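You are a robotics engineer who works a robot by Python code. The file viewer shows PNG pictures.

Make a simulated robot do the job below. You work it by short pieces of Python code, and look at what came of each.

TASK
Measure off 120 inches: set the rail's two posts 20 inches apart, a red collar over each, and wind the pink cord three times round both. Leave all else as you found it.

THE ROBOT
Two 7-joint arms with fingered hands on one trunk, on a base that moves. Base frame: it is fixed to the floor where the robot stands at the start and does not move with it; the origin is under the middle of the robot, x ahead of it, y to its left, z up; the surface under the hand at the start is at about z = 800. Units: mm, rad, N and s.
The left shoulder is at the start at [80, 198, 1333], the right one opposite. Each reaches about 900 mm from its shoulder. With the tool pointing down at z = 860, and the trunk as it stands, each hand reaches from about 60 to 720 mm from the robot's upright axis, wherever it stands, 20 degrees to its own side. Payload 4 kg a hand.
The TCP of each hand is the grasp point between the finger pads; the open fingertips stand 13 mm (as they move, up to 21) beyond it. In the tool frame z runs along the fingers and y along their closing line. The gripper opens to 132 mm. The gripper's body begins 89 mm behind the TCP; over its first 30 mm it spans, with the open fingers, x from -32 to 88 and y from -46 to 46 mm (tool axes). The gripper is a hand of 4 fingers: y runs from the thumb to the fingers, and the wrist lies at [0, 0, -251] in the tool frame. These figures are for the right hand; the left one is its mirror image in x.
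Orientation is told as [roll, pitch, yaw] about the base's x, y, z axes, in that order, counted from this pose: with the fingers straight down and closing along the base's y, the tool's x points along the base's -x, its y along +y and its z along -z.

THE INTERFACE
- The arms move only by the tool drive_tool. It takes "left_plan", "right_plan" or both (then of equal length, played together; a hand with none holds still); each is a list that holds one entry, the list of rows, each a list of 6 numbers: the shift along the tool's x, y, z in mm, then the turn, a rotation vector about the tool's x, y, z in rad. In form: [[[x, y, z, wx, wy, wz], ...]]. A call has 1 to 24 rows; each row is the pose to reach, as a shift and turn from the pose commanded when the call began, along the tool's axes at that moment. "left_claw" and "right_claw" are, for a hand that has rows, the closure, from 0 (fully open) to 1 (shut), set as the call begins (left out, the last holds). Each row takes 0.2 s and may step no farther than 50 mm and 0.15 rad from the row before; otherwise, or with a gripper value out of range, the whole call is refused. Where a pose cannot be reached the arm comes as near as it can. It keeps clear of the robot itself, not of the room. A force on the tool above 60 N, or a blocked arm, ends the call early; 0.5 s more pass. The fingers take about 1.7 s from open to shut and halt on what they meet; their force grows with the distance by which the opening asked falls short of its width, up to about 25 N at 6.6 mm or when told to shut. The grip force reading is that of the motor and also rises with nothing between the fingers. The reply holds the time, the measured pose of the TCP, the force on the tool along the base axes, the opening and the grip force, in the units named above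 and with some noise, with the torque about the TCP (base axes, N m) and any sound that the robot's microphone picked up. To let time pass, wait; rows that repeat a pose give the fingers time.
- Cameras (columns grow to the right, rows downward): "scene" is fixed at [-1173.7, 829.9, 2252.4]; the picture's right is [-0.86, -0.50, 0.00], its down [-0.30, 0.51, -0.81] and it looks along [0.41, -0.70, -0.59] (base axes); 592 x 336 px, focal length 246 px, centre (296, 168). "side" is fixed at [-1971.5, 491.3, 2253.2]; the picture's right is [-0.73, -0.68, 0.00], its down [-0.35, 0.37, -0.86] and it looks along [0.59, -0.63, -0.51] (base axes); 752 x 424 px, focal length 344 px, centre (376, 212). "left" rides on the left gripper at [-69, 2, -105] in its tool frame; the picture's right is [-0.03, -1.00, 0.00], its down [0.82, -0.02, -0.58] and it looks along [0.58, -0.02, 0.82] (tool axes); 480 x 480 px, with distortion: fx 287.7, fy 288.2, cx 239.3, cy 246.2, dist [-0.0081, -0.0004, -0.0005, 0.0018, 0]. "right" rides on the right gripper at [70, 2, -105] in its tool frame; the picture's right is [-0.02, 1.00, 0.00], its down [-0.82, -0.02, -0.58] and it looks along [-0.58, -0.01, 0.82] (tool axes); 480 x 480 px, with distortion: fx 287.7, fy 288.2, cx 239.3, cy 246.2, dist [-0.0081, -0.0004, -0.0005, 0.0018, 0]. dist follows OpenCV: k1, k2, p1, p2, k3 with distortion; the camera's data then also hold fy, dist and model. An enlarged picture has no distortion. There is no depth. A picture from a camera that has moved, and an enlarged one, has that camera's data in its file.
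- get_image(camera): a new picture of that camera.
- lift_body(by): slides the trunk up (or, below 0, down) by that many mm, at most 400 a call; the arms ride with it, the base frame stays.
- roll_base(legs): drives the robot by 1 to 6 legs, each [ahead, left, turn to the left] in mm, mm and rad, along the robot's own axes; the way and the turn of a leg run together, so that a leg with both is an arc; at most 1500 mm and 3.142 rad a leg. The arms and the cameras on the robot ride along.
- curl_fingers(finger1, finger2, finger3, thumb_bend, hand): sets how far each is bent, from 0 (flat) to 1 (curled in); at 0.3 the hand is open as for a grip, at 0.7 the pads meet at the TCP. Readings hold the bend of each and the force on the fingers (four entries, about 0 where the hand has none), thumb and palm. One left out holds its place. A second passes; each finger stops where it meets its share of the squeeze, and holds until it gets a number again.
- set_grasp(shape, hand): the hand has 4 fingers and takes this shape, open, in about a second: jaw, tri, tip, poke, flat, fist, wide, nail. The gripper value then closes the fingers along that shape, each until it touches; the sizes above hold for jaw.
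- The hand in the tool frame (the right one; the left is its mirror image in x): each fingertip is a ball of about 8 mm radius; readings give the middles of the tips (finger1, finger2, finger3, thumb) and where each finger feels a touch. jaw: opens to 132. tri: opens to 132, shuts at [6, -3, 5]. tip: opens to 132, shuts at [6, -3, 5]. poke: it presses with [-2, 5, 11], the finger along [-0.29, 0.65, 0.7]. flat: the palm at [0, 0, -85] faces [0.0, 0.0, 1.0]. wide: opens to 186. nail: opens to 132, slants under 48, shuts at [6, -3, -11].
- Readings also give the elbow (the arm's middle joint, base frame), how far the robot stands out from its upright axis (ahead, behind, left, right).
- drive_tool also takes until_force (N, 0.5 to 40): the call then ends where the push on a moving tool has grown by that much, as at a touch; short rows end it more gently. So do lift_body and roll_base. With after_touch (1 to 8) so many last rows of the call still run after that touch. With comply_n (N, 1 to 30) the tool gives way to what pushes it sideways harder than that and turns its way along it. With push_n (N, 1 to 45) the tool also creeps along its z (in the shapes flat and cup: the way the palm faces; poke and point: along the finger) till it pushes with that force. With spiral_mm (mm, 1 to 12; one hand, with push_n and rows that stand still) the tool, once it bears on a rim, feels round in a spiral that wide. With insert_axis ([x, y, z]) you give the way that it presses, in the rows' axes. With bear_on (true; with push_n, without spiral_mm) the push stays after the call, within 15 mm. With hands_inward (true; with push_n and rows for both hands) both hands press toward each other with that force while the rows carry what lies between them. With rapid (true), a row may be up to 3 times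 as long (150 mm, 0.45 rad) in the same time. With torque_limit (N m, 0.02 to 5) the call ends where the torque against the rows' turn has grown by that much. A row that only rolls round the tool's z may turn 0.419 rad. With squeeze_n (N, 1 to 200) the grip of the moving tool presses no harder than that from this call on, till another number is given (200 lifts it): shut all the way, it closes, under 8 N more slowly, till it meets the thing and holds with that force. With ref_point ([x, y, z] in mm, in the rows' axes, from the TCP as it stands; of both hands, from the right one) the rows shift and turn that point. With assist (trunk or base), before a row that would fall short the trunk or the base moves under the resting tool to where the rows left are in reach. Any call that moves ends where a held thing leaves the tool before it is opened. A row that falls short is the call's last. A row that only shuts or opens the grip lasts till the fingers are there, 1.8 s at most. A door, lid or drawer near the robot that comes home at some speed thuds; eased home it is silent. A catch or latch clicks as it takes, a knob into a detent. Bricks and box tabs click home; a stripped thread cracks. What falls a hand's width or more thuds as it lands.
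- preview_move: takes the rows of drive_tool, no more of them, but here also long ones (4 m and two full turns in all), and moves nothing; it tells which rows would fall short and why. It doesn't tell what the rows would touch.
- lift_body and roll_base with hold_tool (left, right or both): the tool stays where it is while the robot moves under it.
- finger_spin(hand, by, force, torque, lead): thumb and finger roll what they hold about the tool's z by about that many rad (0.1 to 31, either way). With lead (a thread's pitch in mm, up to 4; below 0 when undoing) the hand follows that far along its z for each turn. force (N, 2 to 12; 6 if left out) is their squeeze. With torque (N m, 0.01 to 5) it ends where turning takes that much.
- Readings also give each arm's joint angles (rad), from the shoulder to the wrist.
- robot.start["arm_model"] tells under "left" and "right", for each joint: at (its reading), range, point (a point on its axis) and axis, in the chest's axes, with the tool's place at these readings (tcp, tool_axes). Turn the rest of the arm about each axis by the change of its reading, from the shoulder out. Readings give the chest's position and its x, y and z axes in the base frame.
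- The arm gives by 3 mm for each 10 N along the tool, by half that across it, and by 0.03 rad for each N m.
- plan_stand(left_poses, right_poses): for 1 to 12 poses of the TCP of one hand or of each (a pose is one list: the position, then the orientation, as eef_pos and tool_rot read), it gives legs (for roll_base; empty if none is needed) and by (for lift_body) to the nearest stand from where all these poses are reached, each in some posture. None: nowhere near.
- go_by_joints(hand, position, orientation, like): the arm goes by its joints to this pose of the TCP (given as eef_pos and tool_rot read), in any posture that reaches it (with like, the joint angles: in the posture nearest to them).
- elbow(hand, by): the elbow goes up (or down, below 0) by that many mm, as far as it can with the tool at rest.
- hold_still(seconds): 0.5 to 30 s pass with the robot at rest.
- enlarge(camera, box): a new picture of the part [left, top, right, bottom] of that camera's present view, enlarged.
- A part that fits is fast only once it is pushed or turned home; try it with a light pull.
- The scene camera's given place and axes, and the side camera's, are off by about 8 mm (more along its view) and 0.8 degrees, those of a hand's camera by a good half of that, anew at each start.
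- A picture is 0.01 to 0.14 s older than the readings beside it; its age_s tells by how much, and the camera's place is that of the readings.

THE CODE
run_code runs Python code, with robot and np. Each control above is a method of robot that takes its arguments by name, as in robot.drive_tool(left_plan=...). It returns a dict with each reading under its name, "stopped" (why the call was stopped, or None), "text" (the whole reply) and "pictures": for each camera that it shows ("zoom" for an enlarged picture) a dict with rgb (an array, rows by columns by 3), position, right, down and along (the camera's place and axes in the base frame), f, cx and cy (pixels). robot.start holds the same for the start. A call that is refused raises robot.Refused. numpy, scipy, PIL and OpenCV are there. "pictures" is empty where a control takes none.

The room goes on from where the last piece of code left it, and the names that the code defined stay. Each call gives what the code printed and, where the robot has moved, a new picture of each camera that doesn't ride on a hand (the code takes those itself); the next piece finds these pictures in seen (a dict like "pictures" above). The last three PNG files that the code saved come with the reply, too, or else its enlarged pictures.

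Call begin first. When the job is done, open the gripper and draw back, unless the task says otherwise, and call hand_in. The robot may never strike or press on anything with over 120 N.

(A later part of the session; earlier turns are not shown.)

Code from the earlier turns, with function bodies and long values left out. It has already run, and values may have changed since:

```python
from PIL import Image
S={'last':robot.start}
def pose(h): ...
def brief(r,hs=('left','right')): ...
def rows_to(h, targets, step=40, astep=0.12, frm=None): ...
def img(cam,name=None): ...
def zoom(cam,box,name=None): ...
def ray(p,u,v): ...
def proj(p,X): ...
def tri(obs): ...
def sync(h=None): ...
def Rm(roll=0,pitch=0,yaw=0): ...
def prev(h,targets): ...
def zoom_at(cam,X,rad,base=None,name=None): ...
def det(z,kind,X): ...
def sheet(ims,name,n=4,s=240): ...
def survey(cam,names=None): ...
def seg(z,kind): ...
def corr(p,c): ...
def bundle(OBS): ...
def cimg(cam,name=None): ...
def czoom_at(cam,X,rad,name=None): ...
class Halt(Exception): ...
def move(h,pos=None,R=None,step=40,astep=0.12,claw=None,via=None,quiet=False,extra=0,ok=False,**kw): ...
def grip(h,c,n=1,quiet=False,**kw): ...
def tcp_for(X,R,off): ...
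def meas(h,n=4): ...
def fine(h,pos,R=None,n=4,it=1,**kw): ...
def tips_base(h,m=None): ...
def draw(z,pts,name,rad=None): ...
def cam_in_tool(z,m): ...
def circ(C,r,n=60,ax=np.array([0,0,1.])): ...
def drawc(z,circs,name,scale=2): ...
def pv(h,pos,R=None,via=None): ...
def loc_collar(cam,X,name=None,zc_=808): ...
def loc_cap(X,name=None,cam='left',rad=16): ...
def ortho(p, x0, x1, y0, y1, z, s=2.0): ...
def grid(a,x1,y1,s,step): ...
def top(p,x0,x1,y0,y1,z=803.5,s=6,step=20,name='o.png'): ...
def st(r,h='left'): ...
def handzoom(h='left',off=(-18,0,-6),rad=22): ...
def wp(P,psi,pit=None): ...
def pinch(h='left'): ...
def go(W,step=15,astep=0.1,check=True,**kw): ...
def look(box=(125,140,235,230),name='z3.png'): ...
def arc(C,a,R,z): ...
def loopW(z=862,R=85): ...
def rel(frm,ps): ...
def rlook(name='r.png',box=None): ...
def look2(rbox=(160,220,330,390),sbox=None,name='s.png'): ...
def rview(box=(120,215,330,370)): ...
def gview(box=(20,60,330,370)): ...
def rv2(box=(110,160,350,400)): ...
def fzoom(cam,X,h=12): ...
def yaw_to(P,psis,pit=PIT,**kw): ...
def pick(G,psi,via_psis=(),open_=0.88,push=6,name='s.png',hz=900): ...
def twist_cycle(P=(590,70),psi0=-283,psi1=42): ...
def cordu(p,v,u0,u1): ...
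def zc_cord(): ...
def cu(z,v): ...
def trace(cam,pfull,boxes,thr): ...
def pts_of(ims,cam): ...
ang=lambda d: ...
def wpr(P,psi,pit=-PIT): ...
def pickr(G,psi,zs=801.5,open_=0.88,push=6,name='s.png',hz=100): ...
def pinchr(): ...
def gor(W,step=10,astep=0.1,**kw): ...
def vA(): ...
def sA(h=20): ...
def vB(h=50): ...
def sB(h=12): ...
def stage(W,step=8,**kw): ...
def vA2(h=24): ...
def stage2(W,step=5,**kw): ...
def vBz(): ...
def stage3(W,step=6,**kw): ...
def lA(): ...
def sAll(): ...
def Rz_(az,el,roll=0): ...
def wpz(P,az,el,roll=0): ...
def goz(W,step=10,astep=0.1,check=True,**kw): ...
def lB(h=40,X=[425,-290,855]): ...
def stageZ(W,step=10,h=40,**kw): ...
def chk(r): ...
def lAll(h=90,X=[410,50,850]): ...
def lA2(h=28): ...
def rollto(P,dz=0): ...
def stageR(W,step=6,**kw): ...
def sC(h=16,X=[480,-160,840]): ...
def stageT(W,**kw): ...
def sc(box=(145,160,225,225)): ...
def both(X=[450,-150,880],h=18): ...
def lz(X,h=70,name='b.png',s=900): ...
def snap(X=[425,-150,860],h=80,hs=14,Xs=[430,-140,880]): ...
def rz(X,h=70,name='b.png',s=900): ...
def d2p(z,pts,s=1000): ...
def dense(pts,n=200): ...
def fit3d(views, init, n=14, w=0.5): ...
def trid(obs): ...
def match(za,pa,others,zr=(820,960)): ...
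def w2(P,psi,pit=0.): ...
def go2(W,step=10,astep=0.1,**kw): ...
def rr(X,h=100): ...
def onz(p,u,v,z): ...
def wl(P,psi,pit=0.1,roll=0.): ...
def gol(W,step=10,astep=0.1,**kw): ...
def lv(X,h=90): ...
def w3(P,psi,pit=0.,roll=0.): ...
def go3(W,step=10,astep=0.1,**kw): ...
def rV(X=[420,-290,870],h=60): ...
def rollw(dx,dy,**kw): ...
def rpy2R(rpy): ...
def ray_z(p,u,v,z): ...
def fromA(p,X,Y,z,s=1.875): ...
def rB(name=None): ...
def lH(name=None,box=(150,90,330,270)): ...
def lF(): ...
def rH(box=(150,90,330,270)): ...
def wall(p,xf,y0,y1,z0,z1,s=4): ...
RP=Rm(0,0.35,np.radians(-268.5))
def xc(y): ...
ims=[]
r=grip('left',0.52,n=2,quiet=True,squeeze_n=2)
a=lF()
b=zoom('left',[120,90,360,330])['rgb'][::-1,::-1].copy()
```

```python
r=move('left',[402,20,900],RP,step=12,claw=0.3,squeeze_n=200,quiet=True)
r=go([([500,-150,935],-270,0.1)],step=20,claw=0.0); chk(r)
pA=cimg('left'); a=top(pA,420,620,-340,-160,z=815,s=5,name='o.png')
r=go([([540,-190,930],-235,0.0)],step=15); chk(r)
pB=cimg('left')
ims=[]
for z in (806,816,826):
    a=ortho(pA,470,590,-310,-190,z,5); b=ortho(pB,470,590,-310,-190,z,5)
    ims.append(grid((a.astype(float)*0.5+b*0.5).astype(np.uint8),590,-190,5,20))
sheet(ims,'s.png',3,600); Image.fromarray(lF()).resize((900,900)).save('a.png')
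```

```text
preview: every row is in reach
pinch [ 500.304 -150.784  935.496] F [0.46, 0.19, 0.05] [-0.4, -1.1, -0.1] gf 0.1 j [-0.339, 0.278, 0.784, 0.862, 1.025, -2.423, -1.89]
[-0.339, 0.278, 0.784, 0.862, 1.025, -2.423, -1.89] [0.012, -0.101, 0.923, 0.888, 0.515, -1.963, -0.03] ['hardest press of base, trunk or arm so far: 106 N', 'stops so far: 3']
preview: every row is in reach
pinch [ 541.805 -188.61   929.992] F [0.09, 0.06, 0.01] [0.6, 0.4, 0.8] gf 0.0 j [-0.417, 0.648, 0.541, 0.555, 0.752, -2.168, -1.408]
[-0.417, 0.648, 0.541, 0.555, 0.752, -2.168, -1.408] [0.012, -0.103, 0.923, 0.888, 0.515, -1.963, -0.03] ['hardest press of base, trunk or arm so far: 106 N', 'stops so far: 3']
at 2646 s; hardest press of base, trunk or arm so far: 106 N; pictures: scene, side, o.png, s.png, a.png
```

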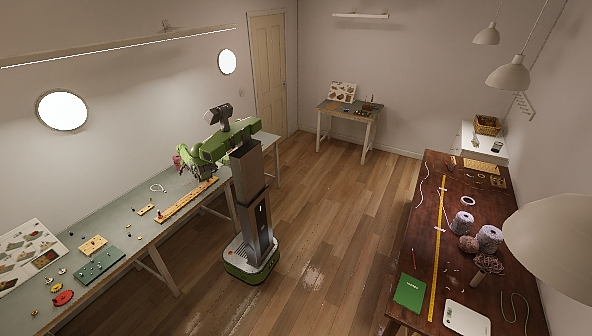

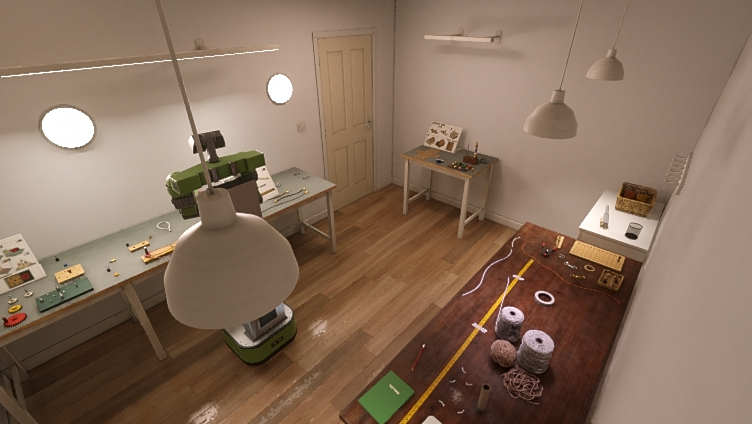

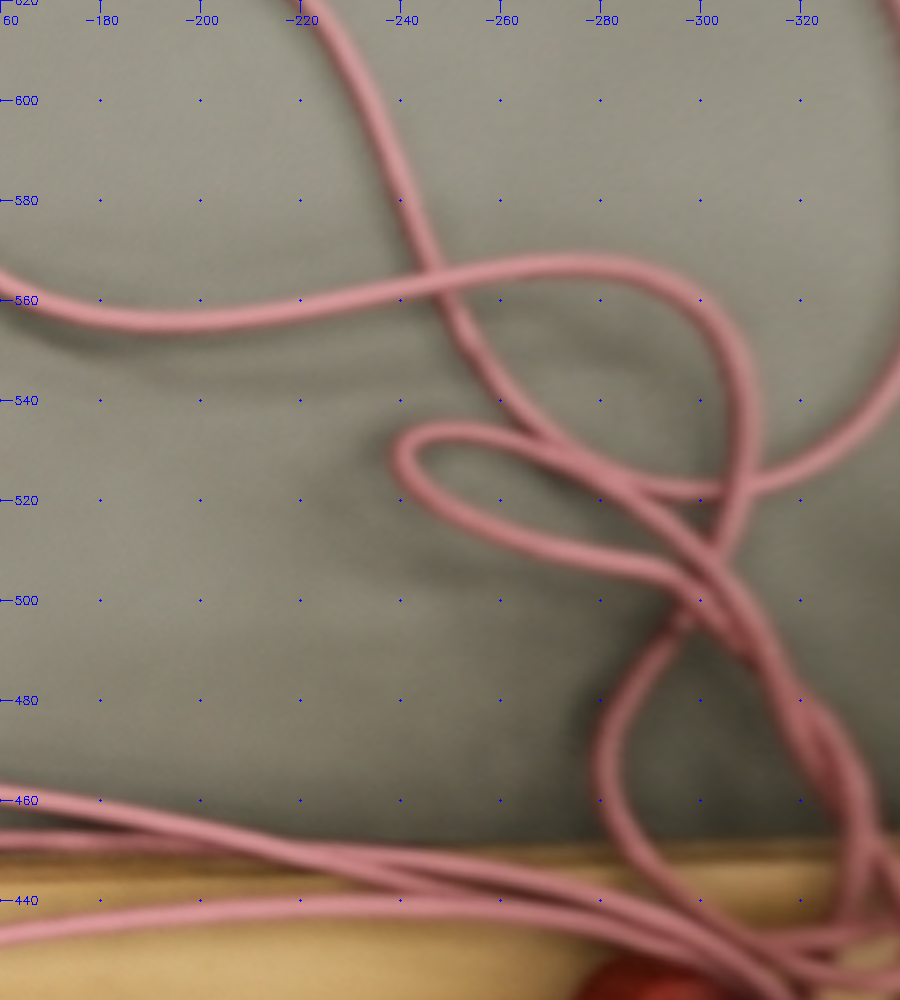

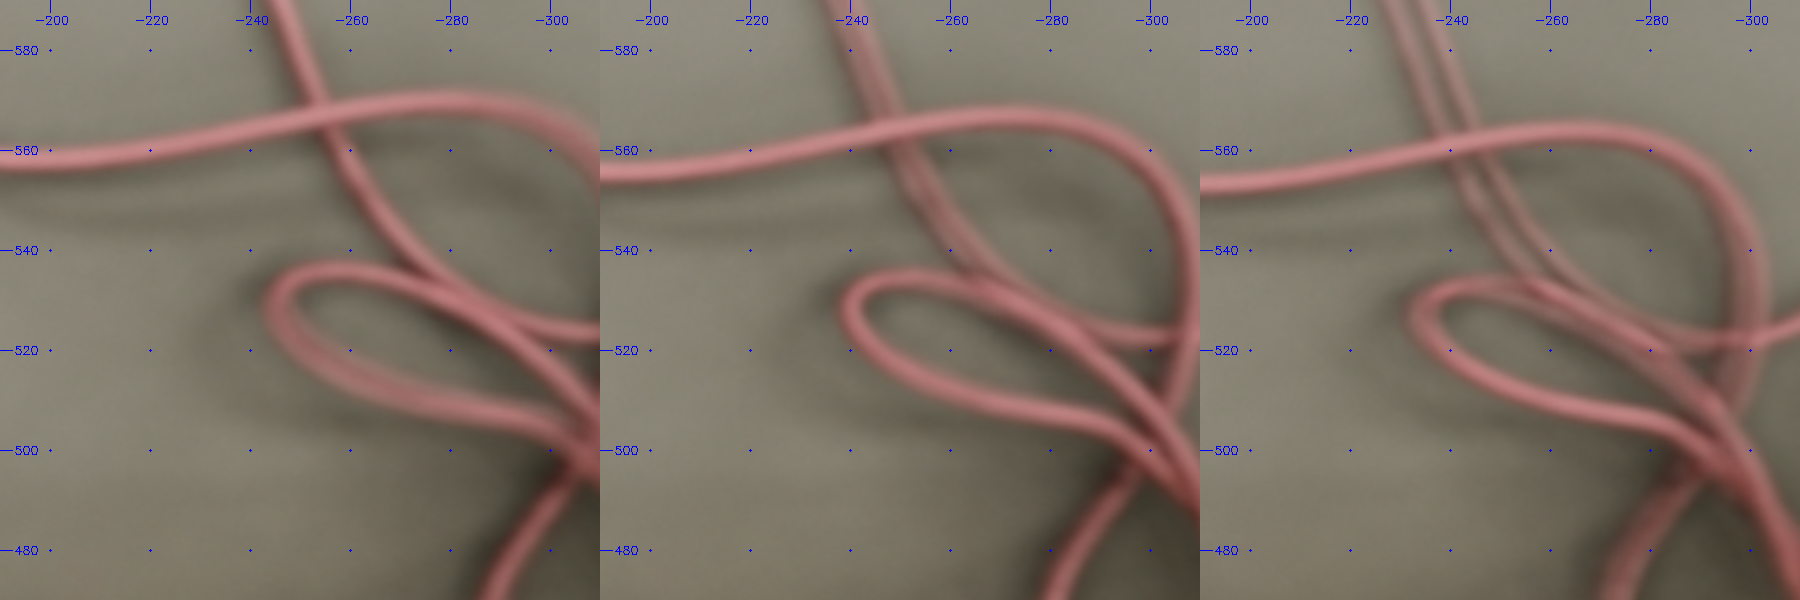

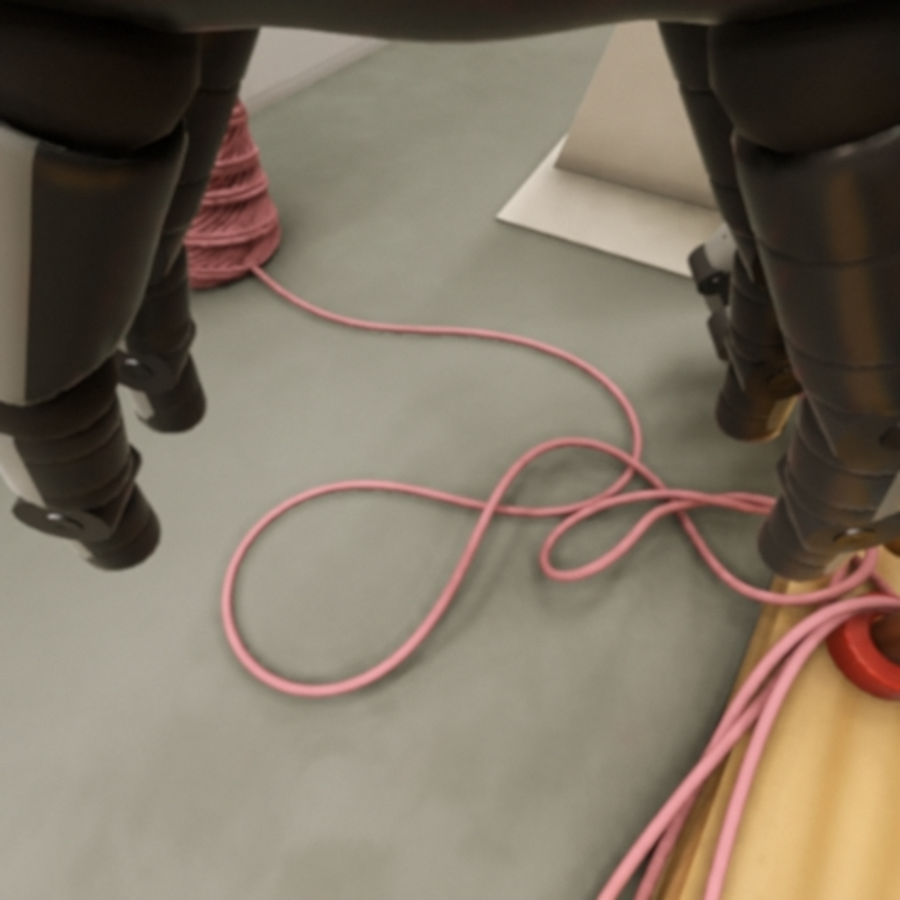

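```python
grip('left',0.88,n=9,quiet=True)
r=go([([512,-252,900],-296,0.3),([511,-254,850],-296,0.3)],step=12,until_force=4); chk(r); a=lH(); 
r=go([([511,-254,823],-296,0.3)],step=4,until_force=3,ok=True); b=lH(); c=lF()
sheet([a,b,c],'s.png',3,640)
```

```text
preview: every row is in reach
pinch [ 511.103 -253.991  850.212] F [0.36, -0.09, -0.18] [-0.4, 0.6, -0.1] gf 0.0 j [-0.422, 0.621, 0.319, 0.681, 0.963, -2.012, -2.534]
[-0.422, 0.621, 0.319, 0.681, 0.963, -2.012, -2.534] [0.012, -0.106, 0.935, 0.892, 0.524, -1.979, -0.023] ['hardest press of base, trunk or arm so far: 106 N', 'stops so far: 3']
preview: every row is in reach
pinch [ 512.103 -253.491  823.012] F [0.17, -0.34, 0.29] [0.8, 0.7, -0.1] gf 0.0 j [-0.422, 0.672, 0.227, 0.639, 0.902, -1.895, -2.62]
at 2658 s; hardest press of base, trunk or arm so far: 106 N; pictures: scene, side, s.png
```

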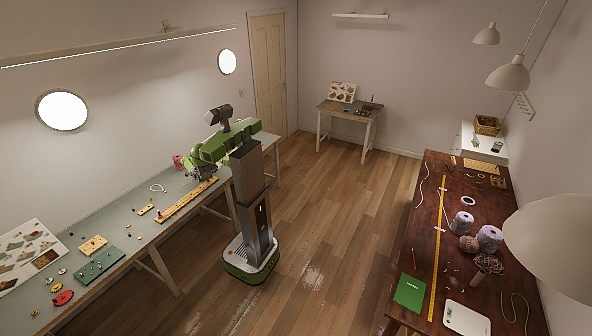

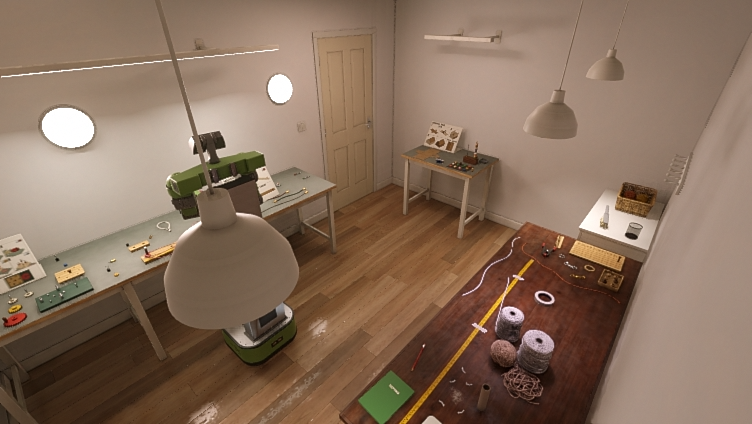

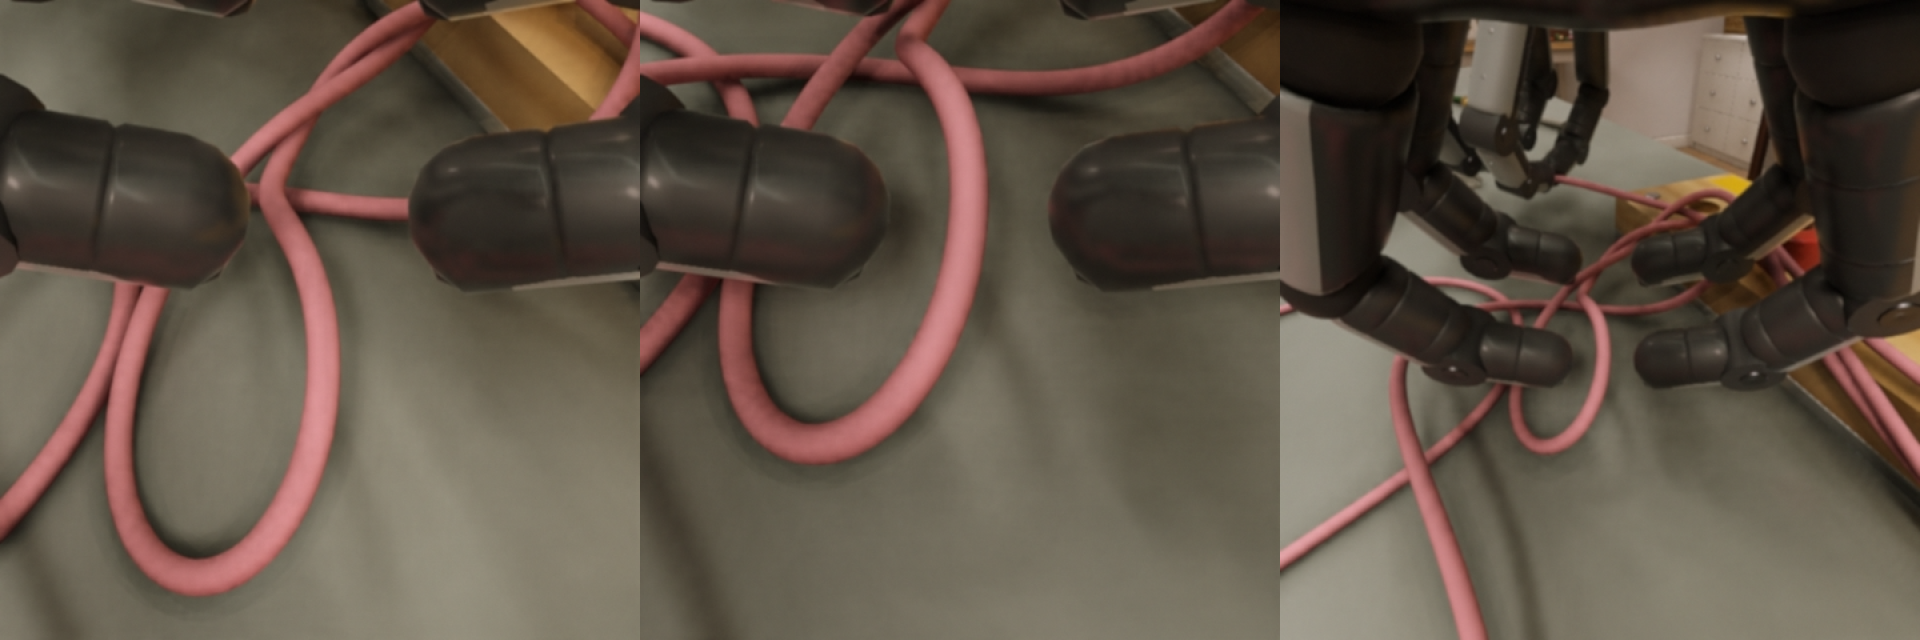

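```python
r=go([([511,-254,820],-296,0.3)],step=2,until_force=3,ok=True)
r=grip('left',1.0,n=13,squeeze_n=5,quiet=True)
for sq in (12,200): r=grip('left',1.0,n=5,squeeze_n=sq,quiet=True)
print(r['left_fingertips'],r['left_grasp_force']); a=lH()
r=go([([530,-247,824],-305,0.3)],step=4,until_force=2.5,ok=True); chk(r)
sheet([a,lF(),sC(26,[400,80,830]),rB()],'s.png',2,700)
```

```text
preview: every row is in reach
pinch [ 511.194 -253.586  820.315] F [0.13, 0.31, 0.1] [-0.9, 0.2, -0.4] gf 0.1 j [-0.422, 0.672, 0.22, 0.637, 0.897, -1.885, -2.627]
[[-17.8, 7.6, -12.2], [18.5, 5.3, -10.8], [17.7, -4.6, -10.2], [-18.7, -5.9, -11.0]] 24.6
preview: every row is in reach
pinch [ 532.314 -246.745  822.749] F [0.28, -0.06, -0.13] [-0.2, -0.6, 0.1] gf 25.2 j [-0.401, 0.909, 0.042, 0.466, 0.85, -1.806, -2.866]
[-0.401, 0.909, 0.042, 0.466, 0.85, -1.806, -2.866] [0.012, -0.108, 0.937, 0.892, 0.524, -1.979, -0.023] ['hardest press of base, trunk or arm so far: 106 N', 'stops so far: 3']
at 2666 s; hardest press of base, trunk or arm so far: 106 N; pictures: scene, side, s.png
```

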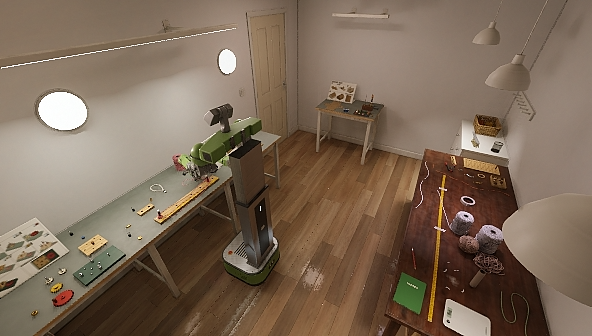

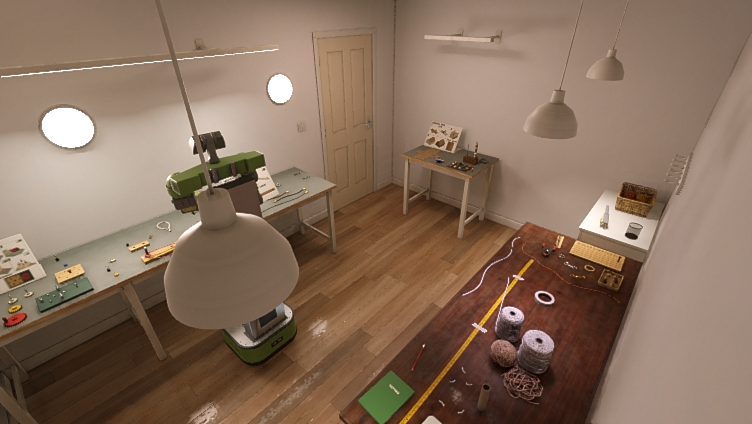

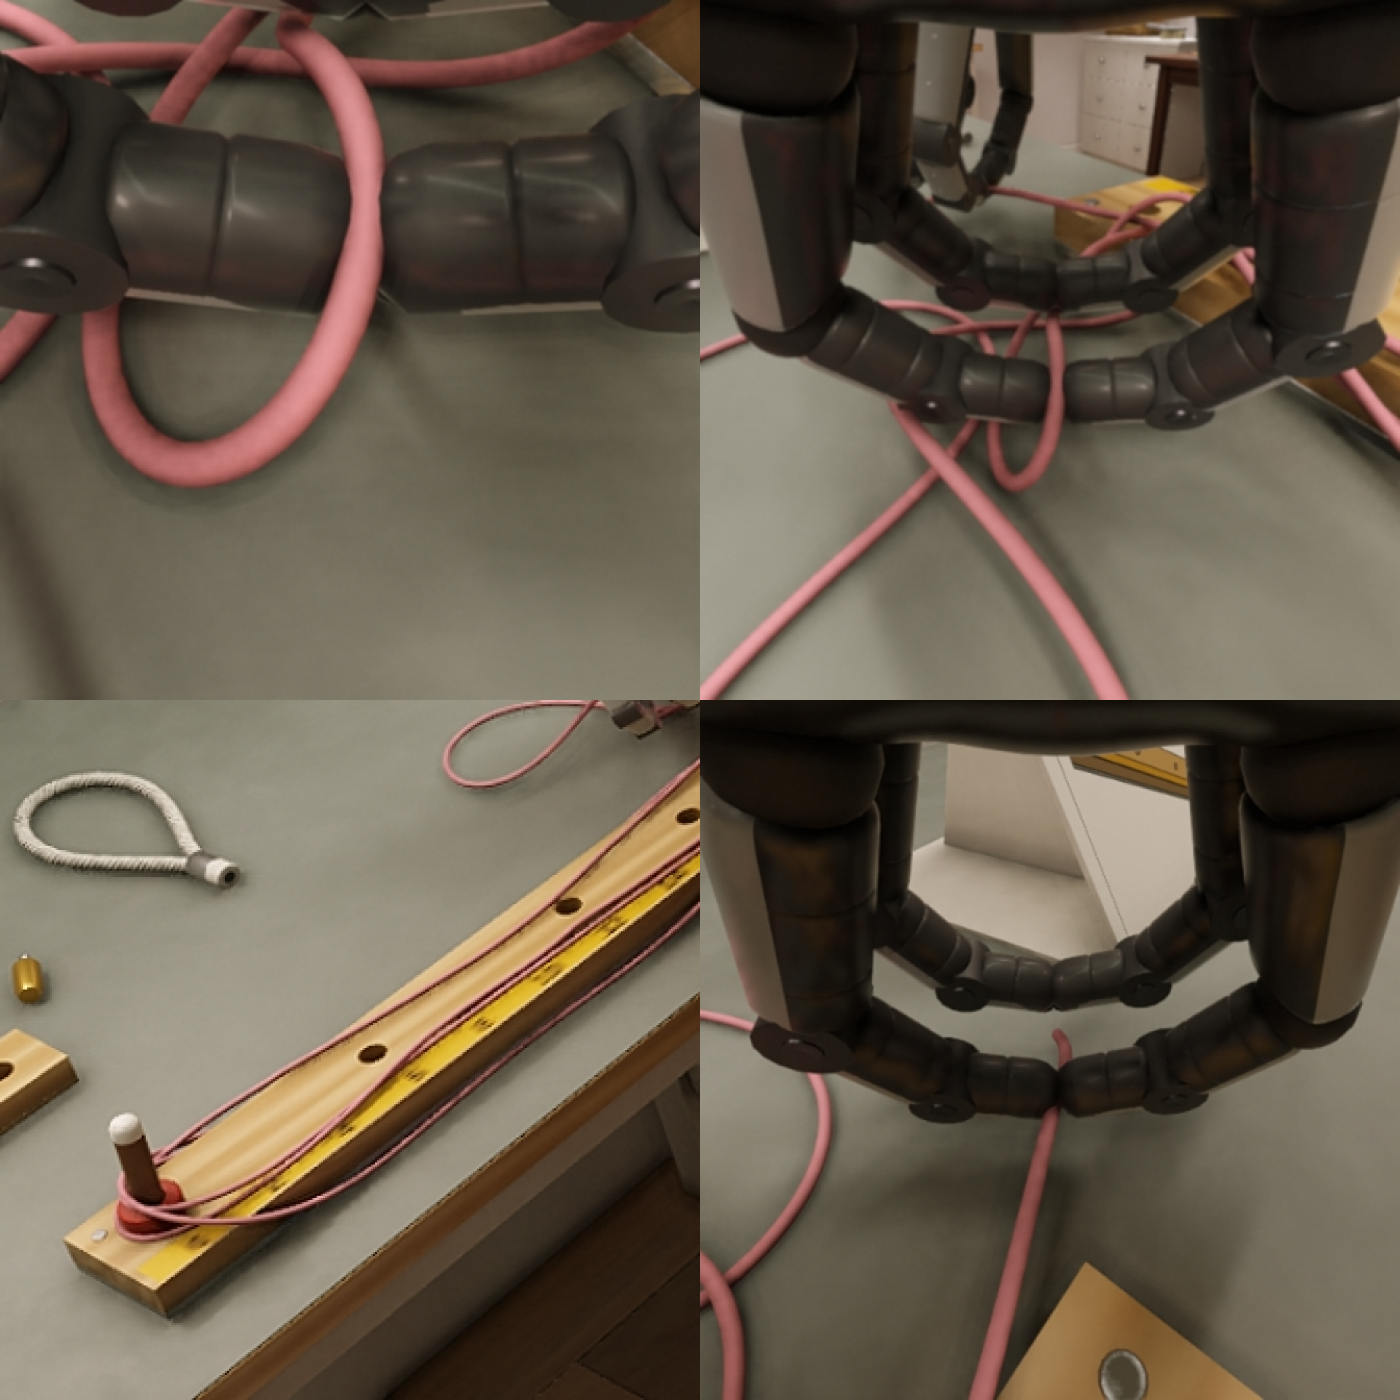

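```python
r=go([([540,-222,824],-300,0.3)],step=4,until_force=2.5,ok=True); chk(r)
sheet([lF(),sC(26,[400,80,830]),sA(10),sC(16,[410,-200,830])],'s.png',2,700)
```

```text
preview: every row is in reach
pinch [ 542.567 -221.267  823.971] F [-0.44, -0.15, 0.07] [-0.3, -0.3, -0.4] gf 25.0 j [-0.353, 0.874, 0.073, 0.487, 0.86, -1.815, -2.824]
[-0.353, 0.874, 0.073, 0.487, 0.86, -1.815, -2.824] [0.012, -0.108, 0.935, 0.892, 0.524, -1.979, -0.023] ['hardest press of base, trunk or arm so far: 106 N', 'stops so far: 3']
at 2668 s; hardest press of base, trunk or arm so far: 106 N; pictures: scene, side, s.png
```

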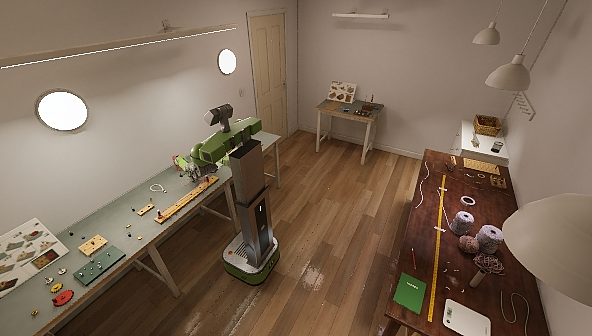

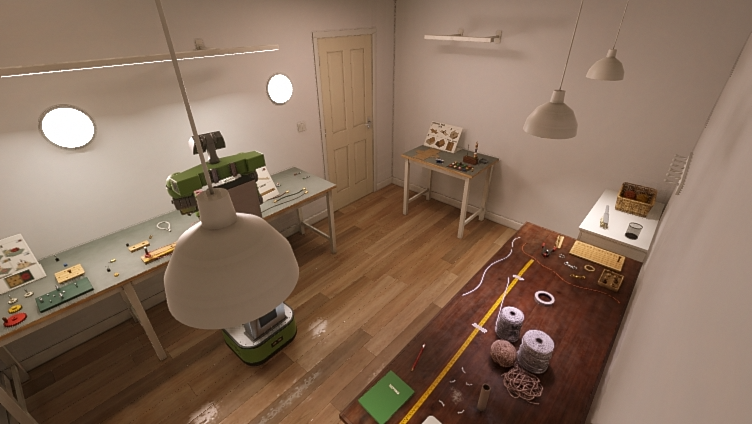

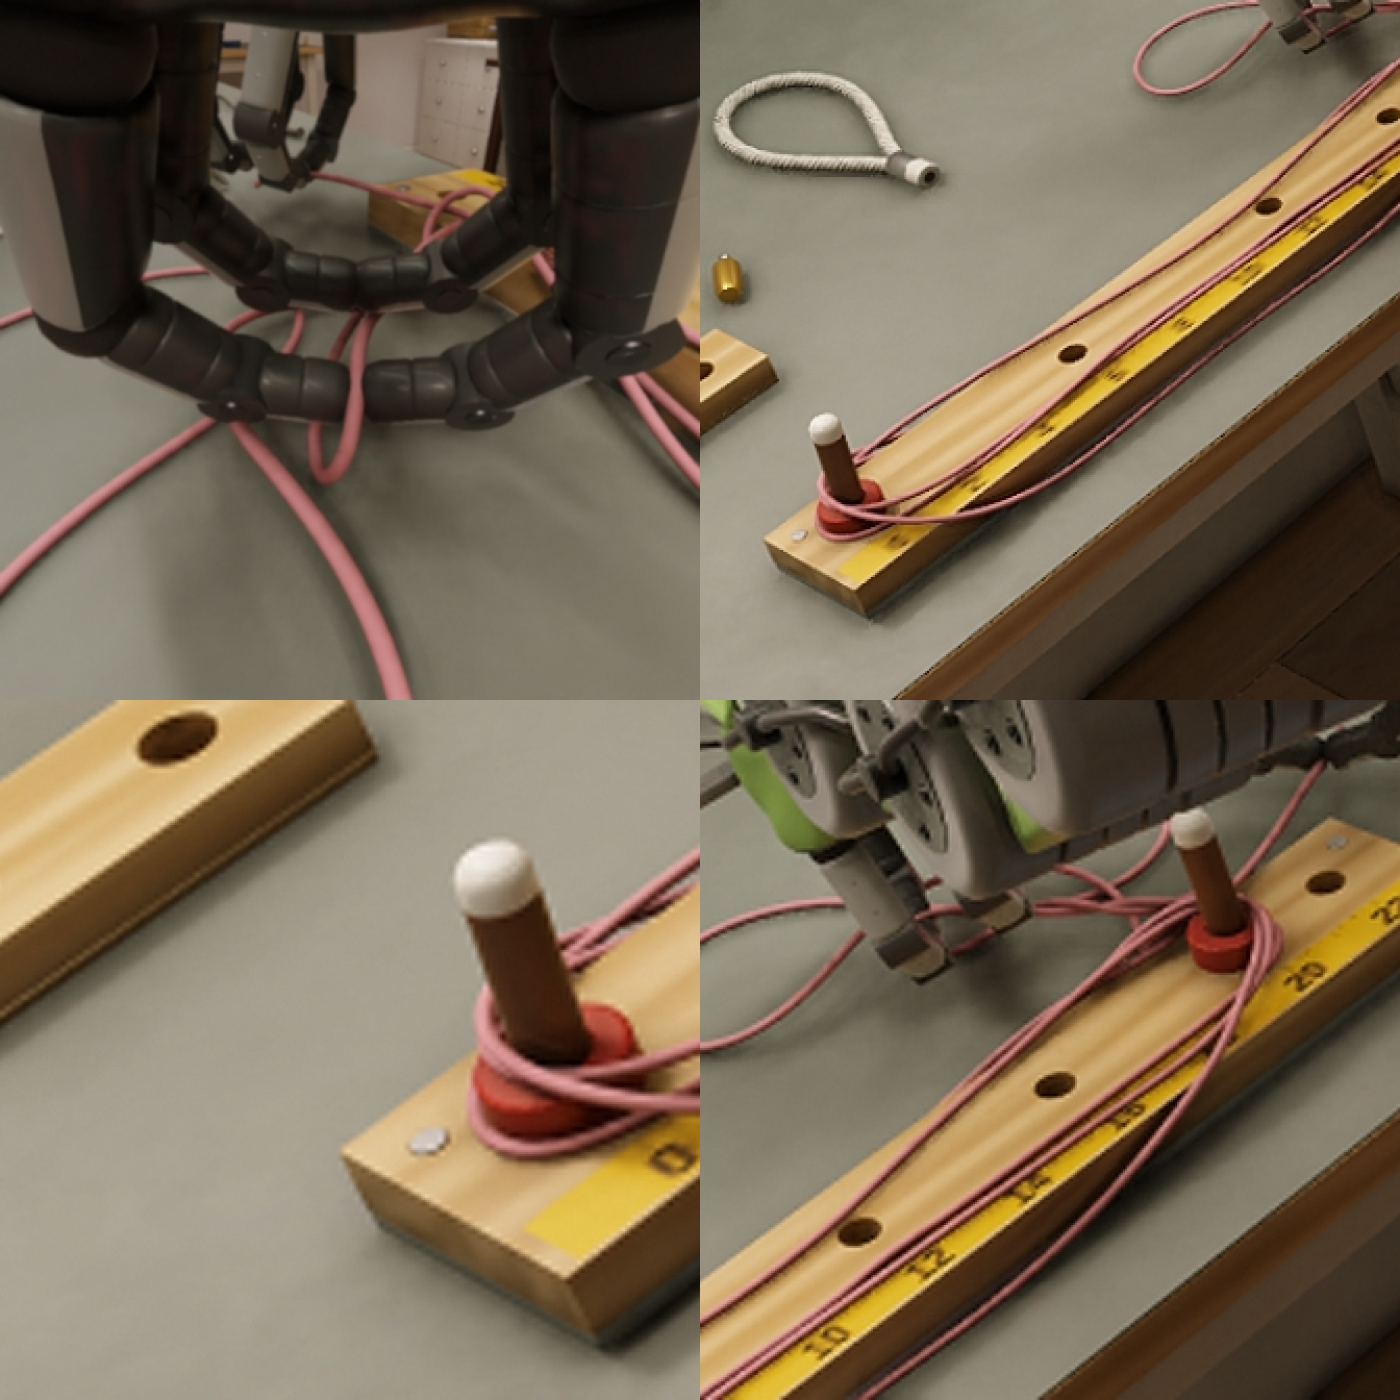

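```python
ims=[]
for P in ([548,-210,824],[556,-199,824]):
    r=go([(P,-300,0.3)],step=4,until_force=2.5,ok=True)
    ims+=[sC(26,[400,80,830]),sA(10),sC(16,[410,-200,830])]
chk(r)
sheet(ims,'s.png',3,620)
```

```text
preview: every row is in reach
pinch [ 549.059 -209.661  823.574] F [-0.28, 0.18, 0.33] [-0.2, 0.7, 1.0] gf 25.1 j [-0.33, 0.913, 0.044, 0.461, 0.852, -1.799, -2.857]
preview: every row is in reach
pinch [ 557.359 -198.361  825.074] F [0.26, -0.11, -0.33] [0.2, 0.3, -0.2] gf 24.8 j [-0.309, 1.004, -0.035, 0.398, 0.827, -1.745, -2.916]
[-0.309, 1.004, -0.035, 0.398, 0.827, -1.745, -2.916] [0.012, -0.108, 0.937, 0.892, 0.524, -1.979, -0.023] ['hardest press of base, trunk or arm so far: 106 N', 'stops so far: 3']
at 2672 s; hardest press of base, trunk or arm so far: 106 N; pictures: scene, side, s.png
```

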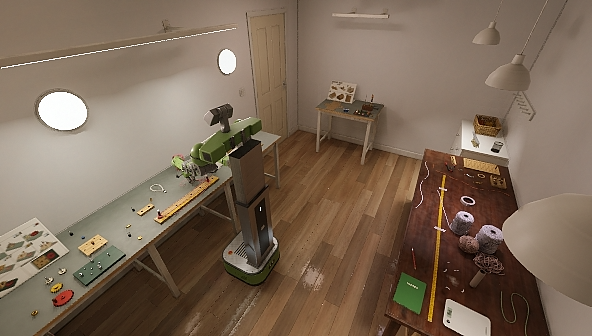

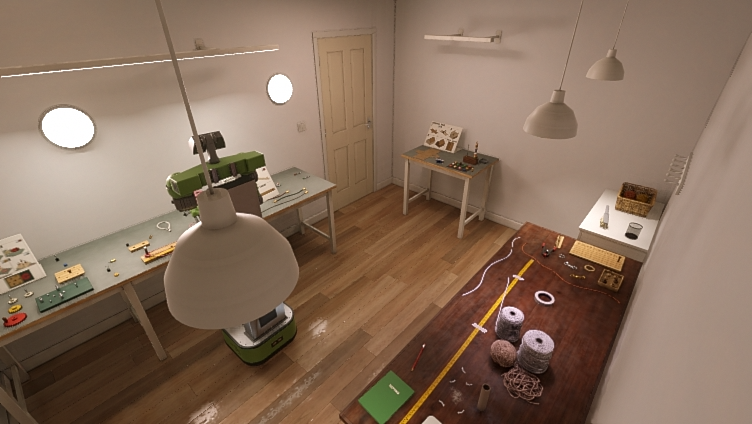

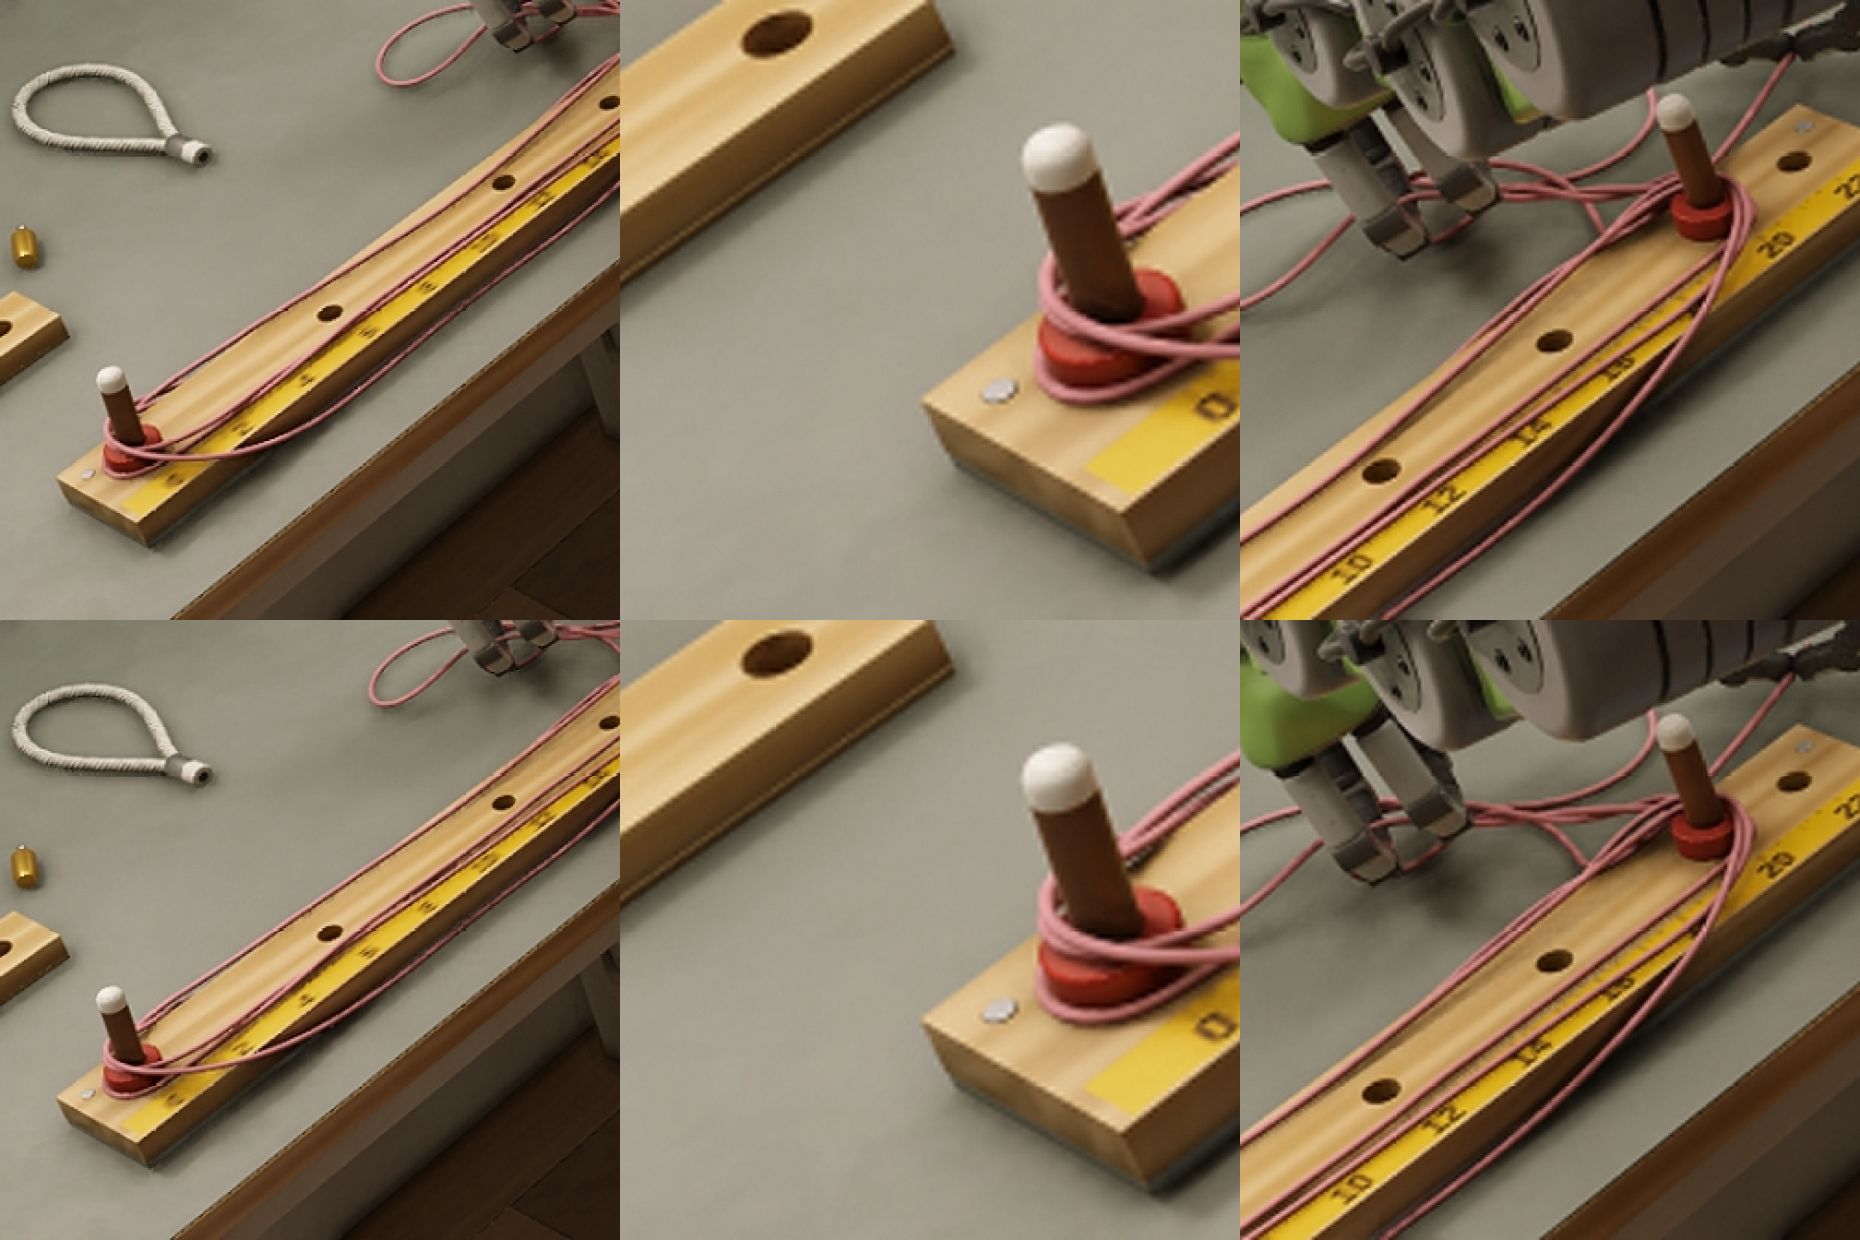

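```python
r=go([([557,-188,822],-297,0.3)],step=3,until_force=2.5,ok=True)
ims=[sC(26,[400,80,830]),sA(10),sC(16,[410,-200,830])]
grip('left',0.88,n=4,quiet=True); grip('left',0.8,n=3,quiet=True); a=lF()
r=go([([555,-186,850],-295,0.3)],step=5,until_force=3,ok=True); b=lF()
sheet(ims+[a,b,sC(16,[450,-220,830])],'s.png',3,620)
```

```text
preview: every row is in reach
pinch [ 557.83  -187.499  821.826] F [-0.16, -0.08, -0.19] [-0.8, 0.3, -0.8] gf 24.7 j [-0.288, 0.944, 0.016, 0.433, 0.841, -1.772, -2.864]
preview: every row is in reach
pinch [ 555.714 -185.878  848.772] F [-0.09, -0.01, -0.45] [0.1, 0.1, 0.3] gf 0.0 j [-0.286, 0.78, 0.215, 0.543, 0.927, -1.948, -2.71]
at 2678 s; hardest press of base, trunk or arm so far: 106 N; pictures: scene, side, s.png
```

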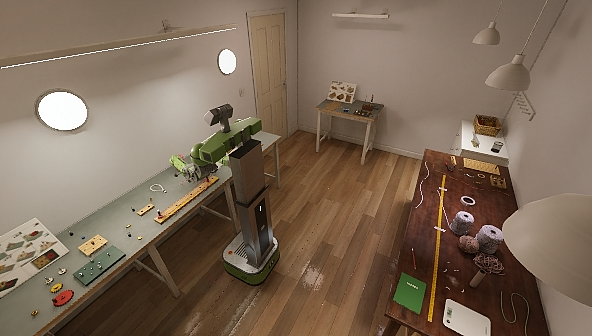

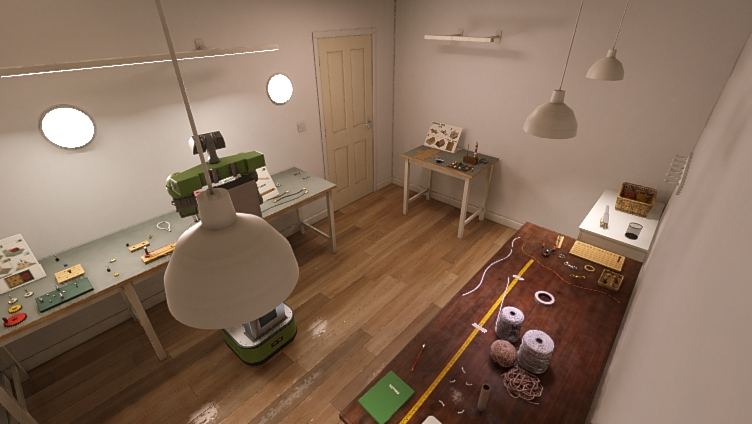

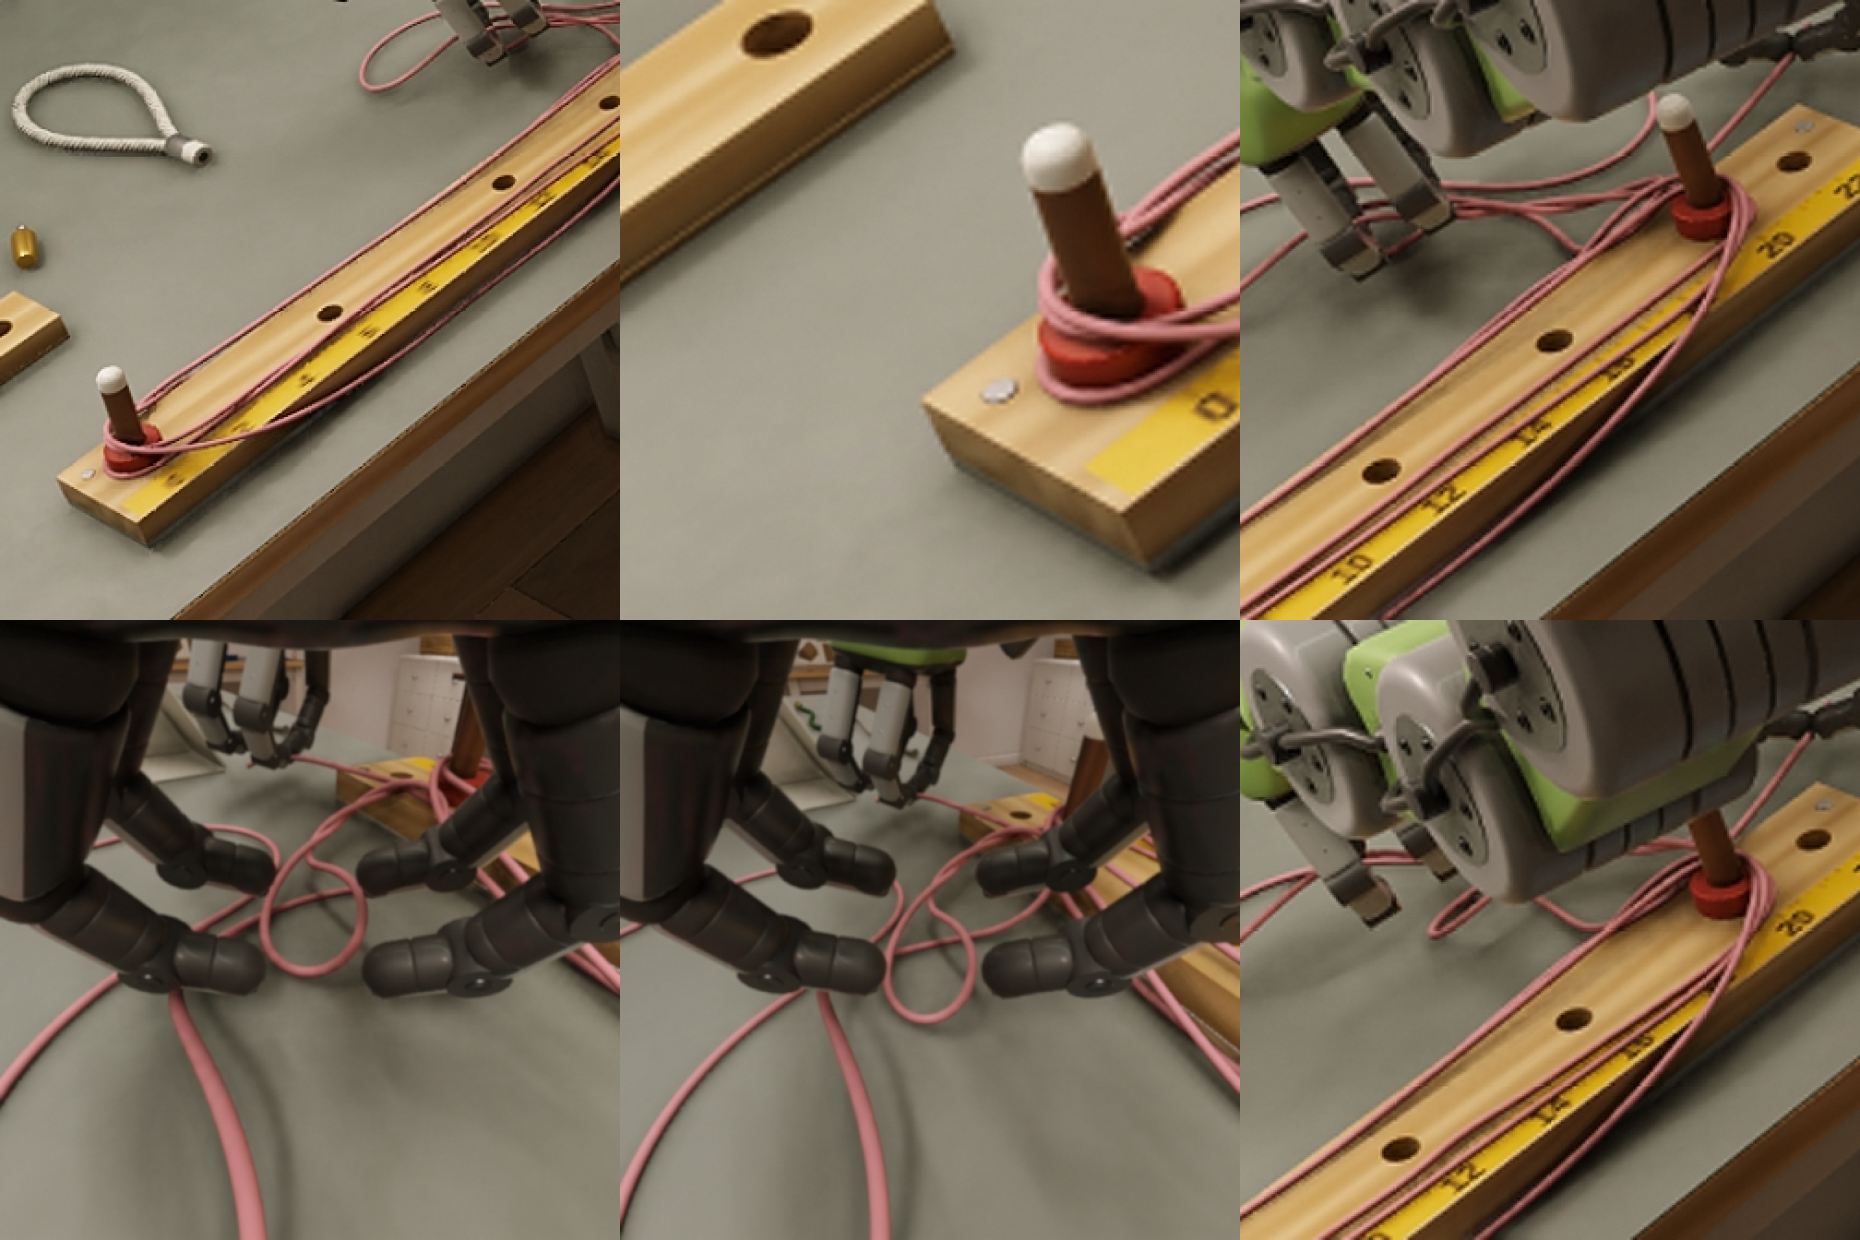

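```python
r=go([([540,-170,920],-280,0.25),([420,-60,960],-268.5,0.1)],step=20,claw=0.18); chk(r)
a=lAll(120,[420,-220,825]); b=sC(26,[400,80,830])
r=move('left',[411,-236,885],RP,step=20,astep=0.05,quiet=True); c=lF()
sheet([a,b,c],'s.png',3,640)
```

```text
preview: every row is in reach
pinch [419.885 -59.641 960.058] F [0.24, 0.01, -0.04] [1.1, -0.2, -0.1] gf 0.0 j [-0.182, -0.271, 1.33, 0.941, 1.185, -2.616, -1.862]
[-0.182, -0.271, 1.33, 0.941, 1.185, -2.616, -1.862] [0.012, -0.082, 0.871, 0.929, 0.522, -1.977, -0.024] ['hardest press of base, trunk or arm so far: 106 N', 'stops so far: 3']
at 2684 s; hardest press of base, trunk or arm so far: 106 N; pictures: scene, side, s.png
```

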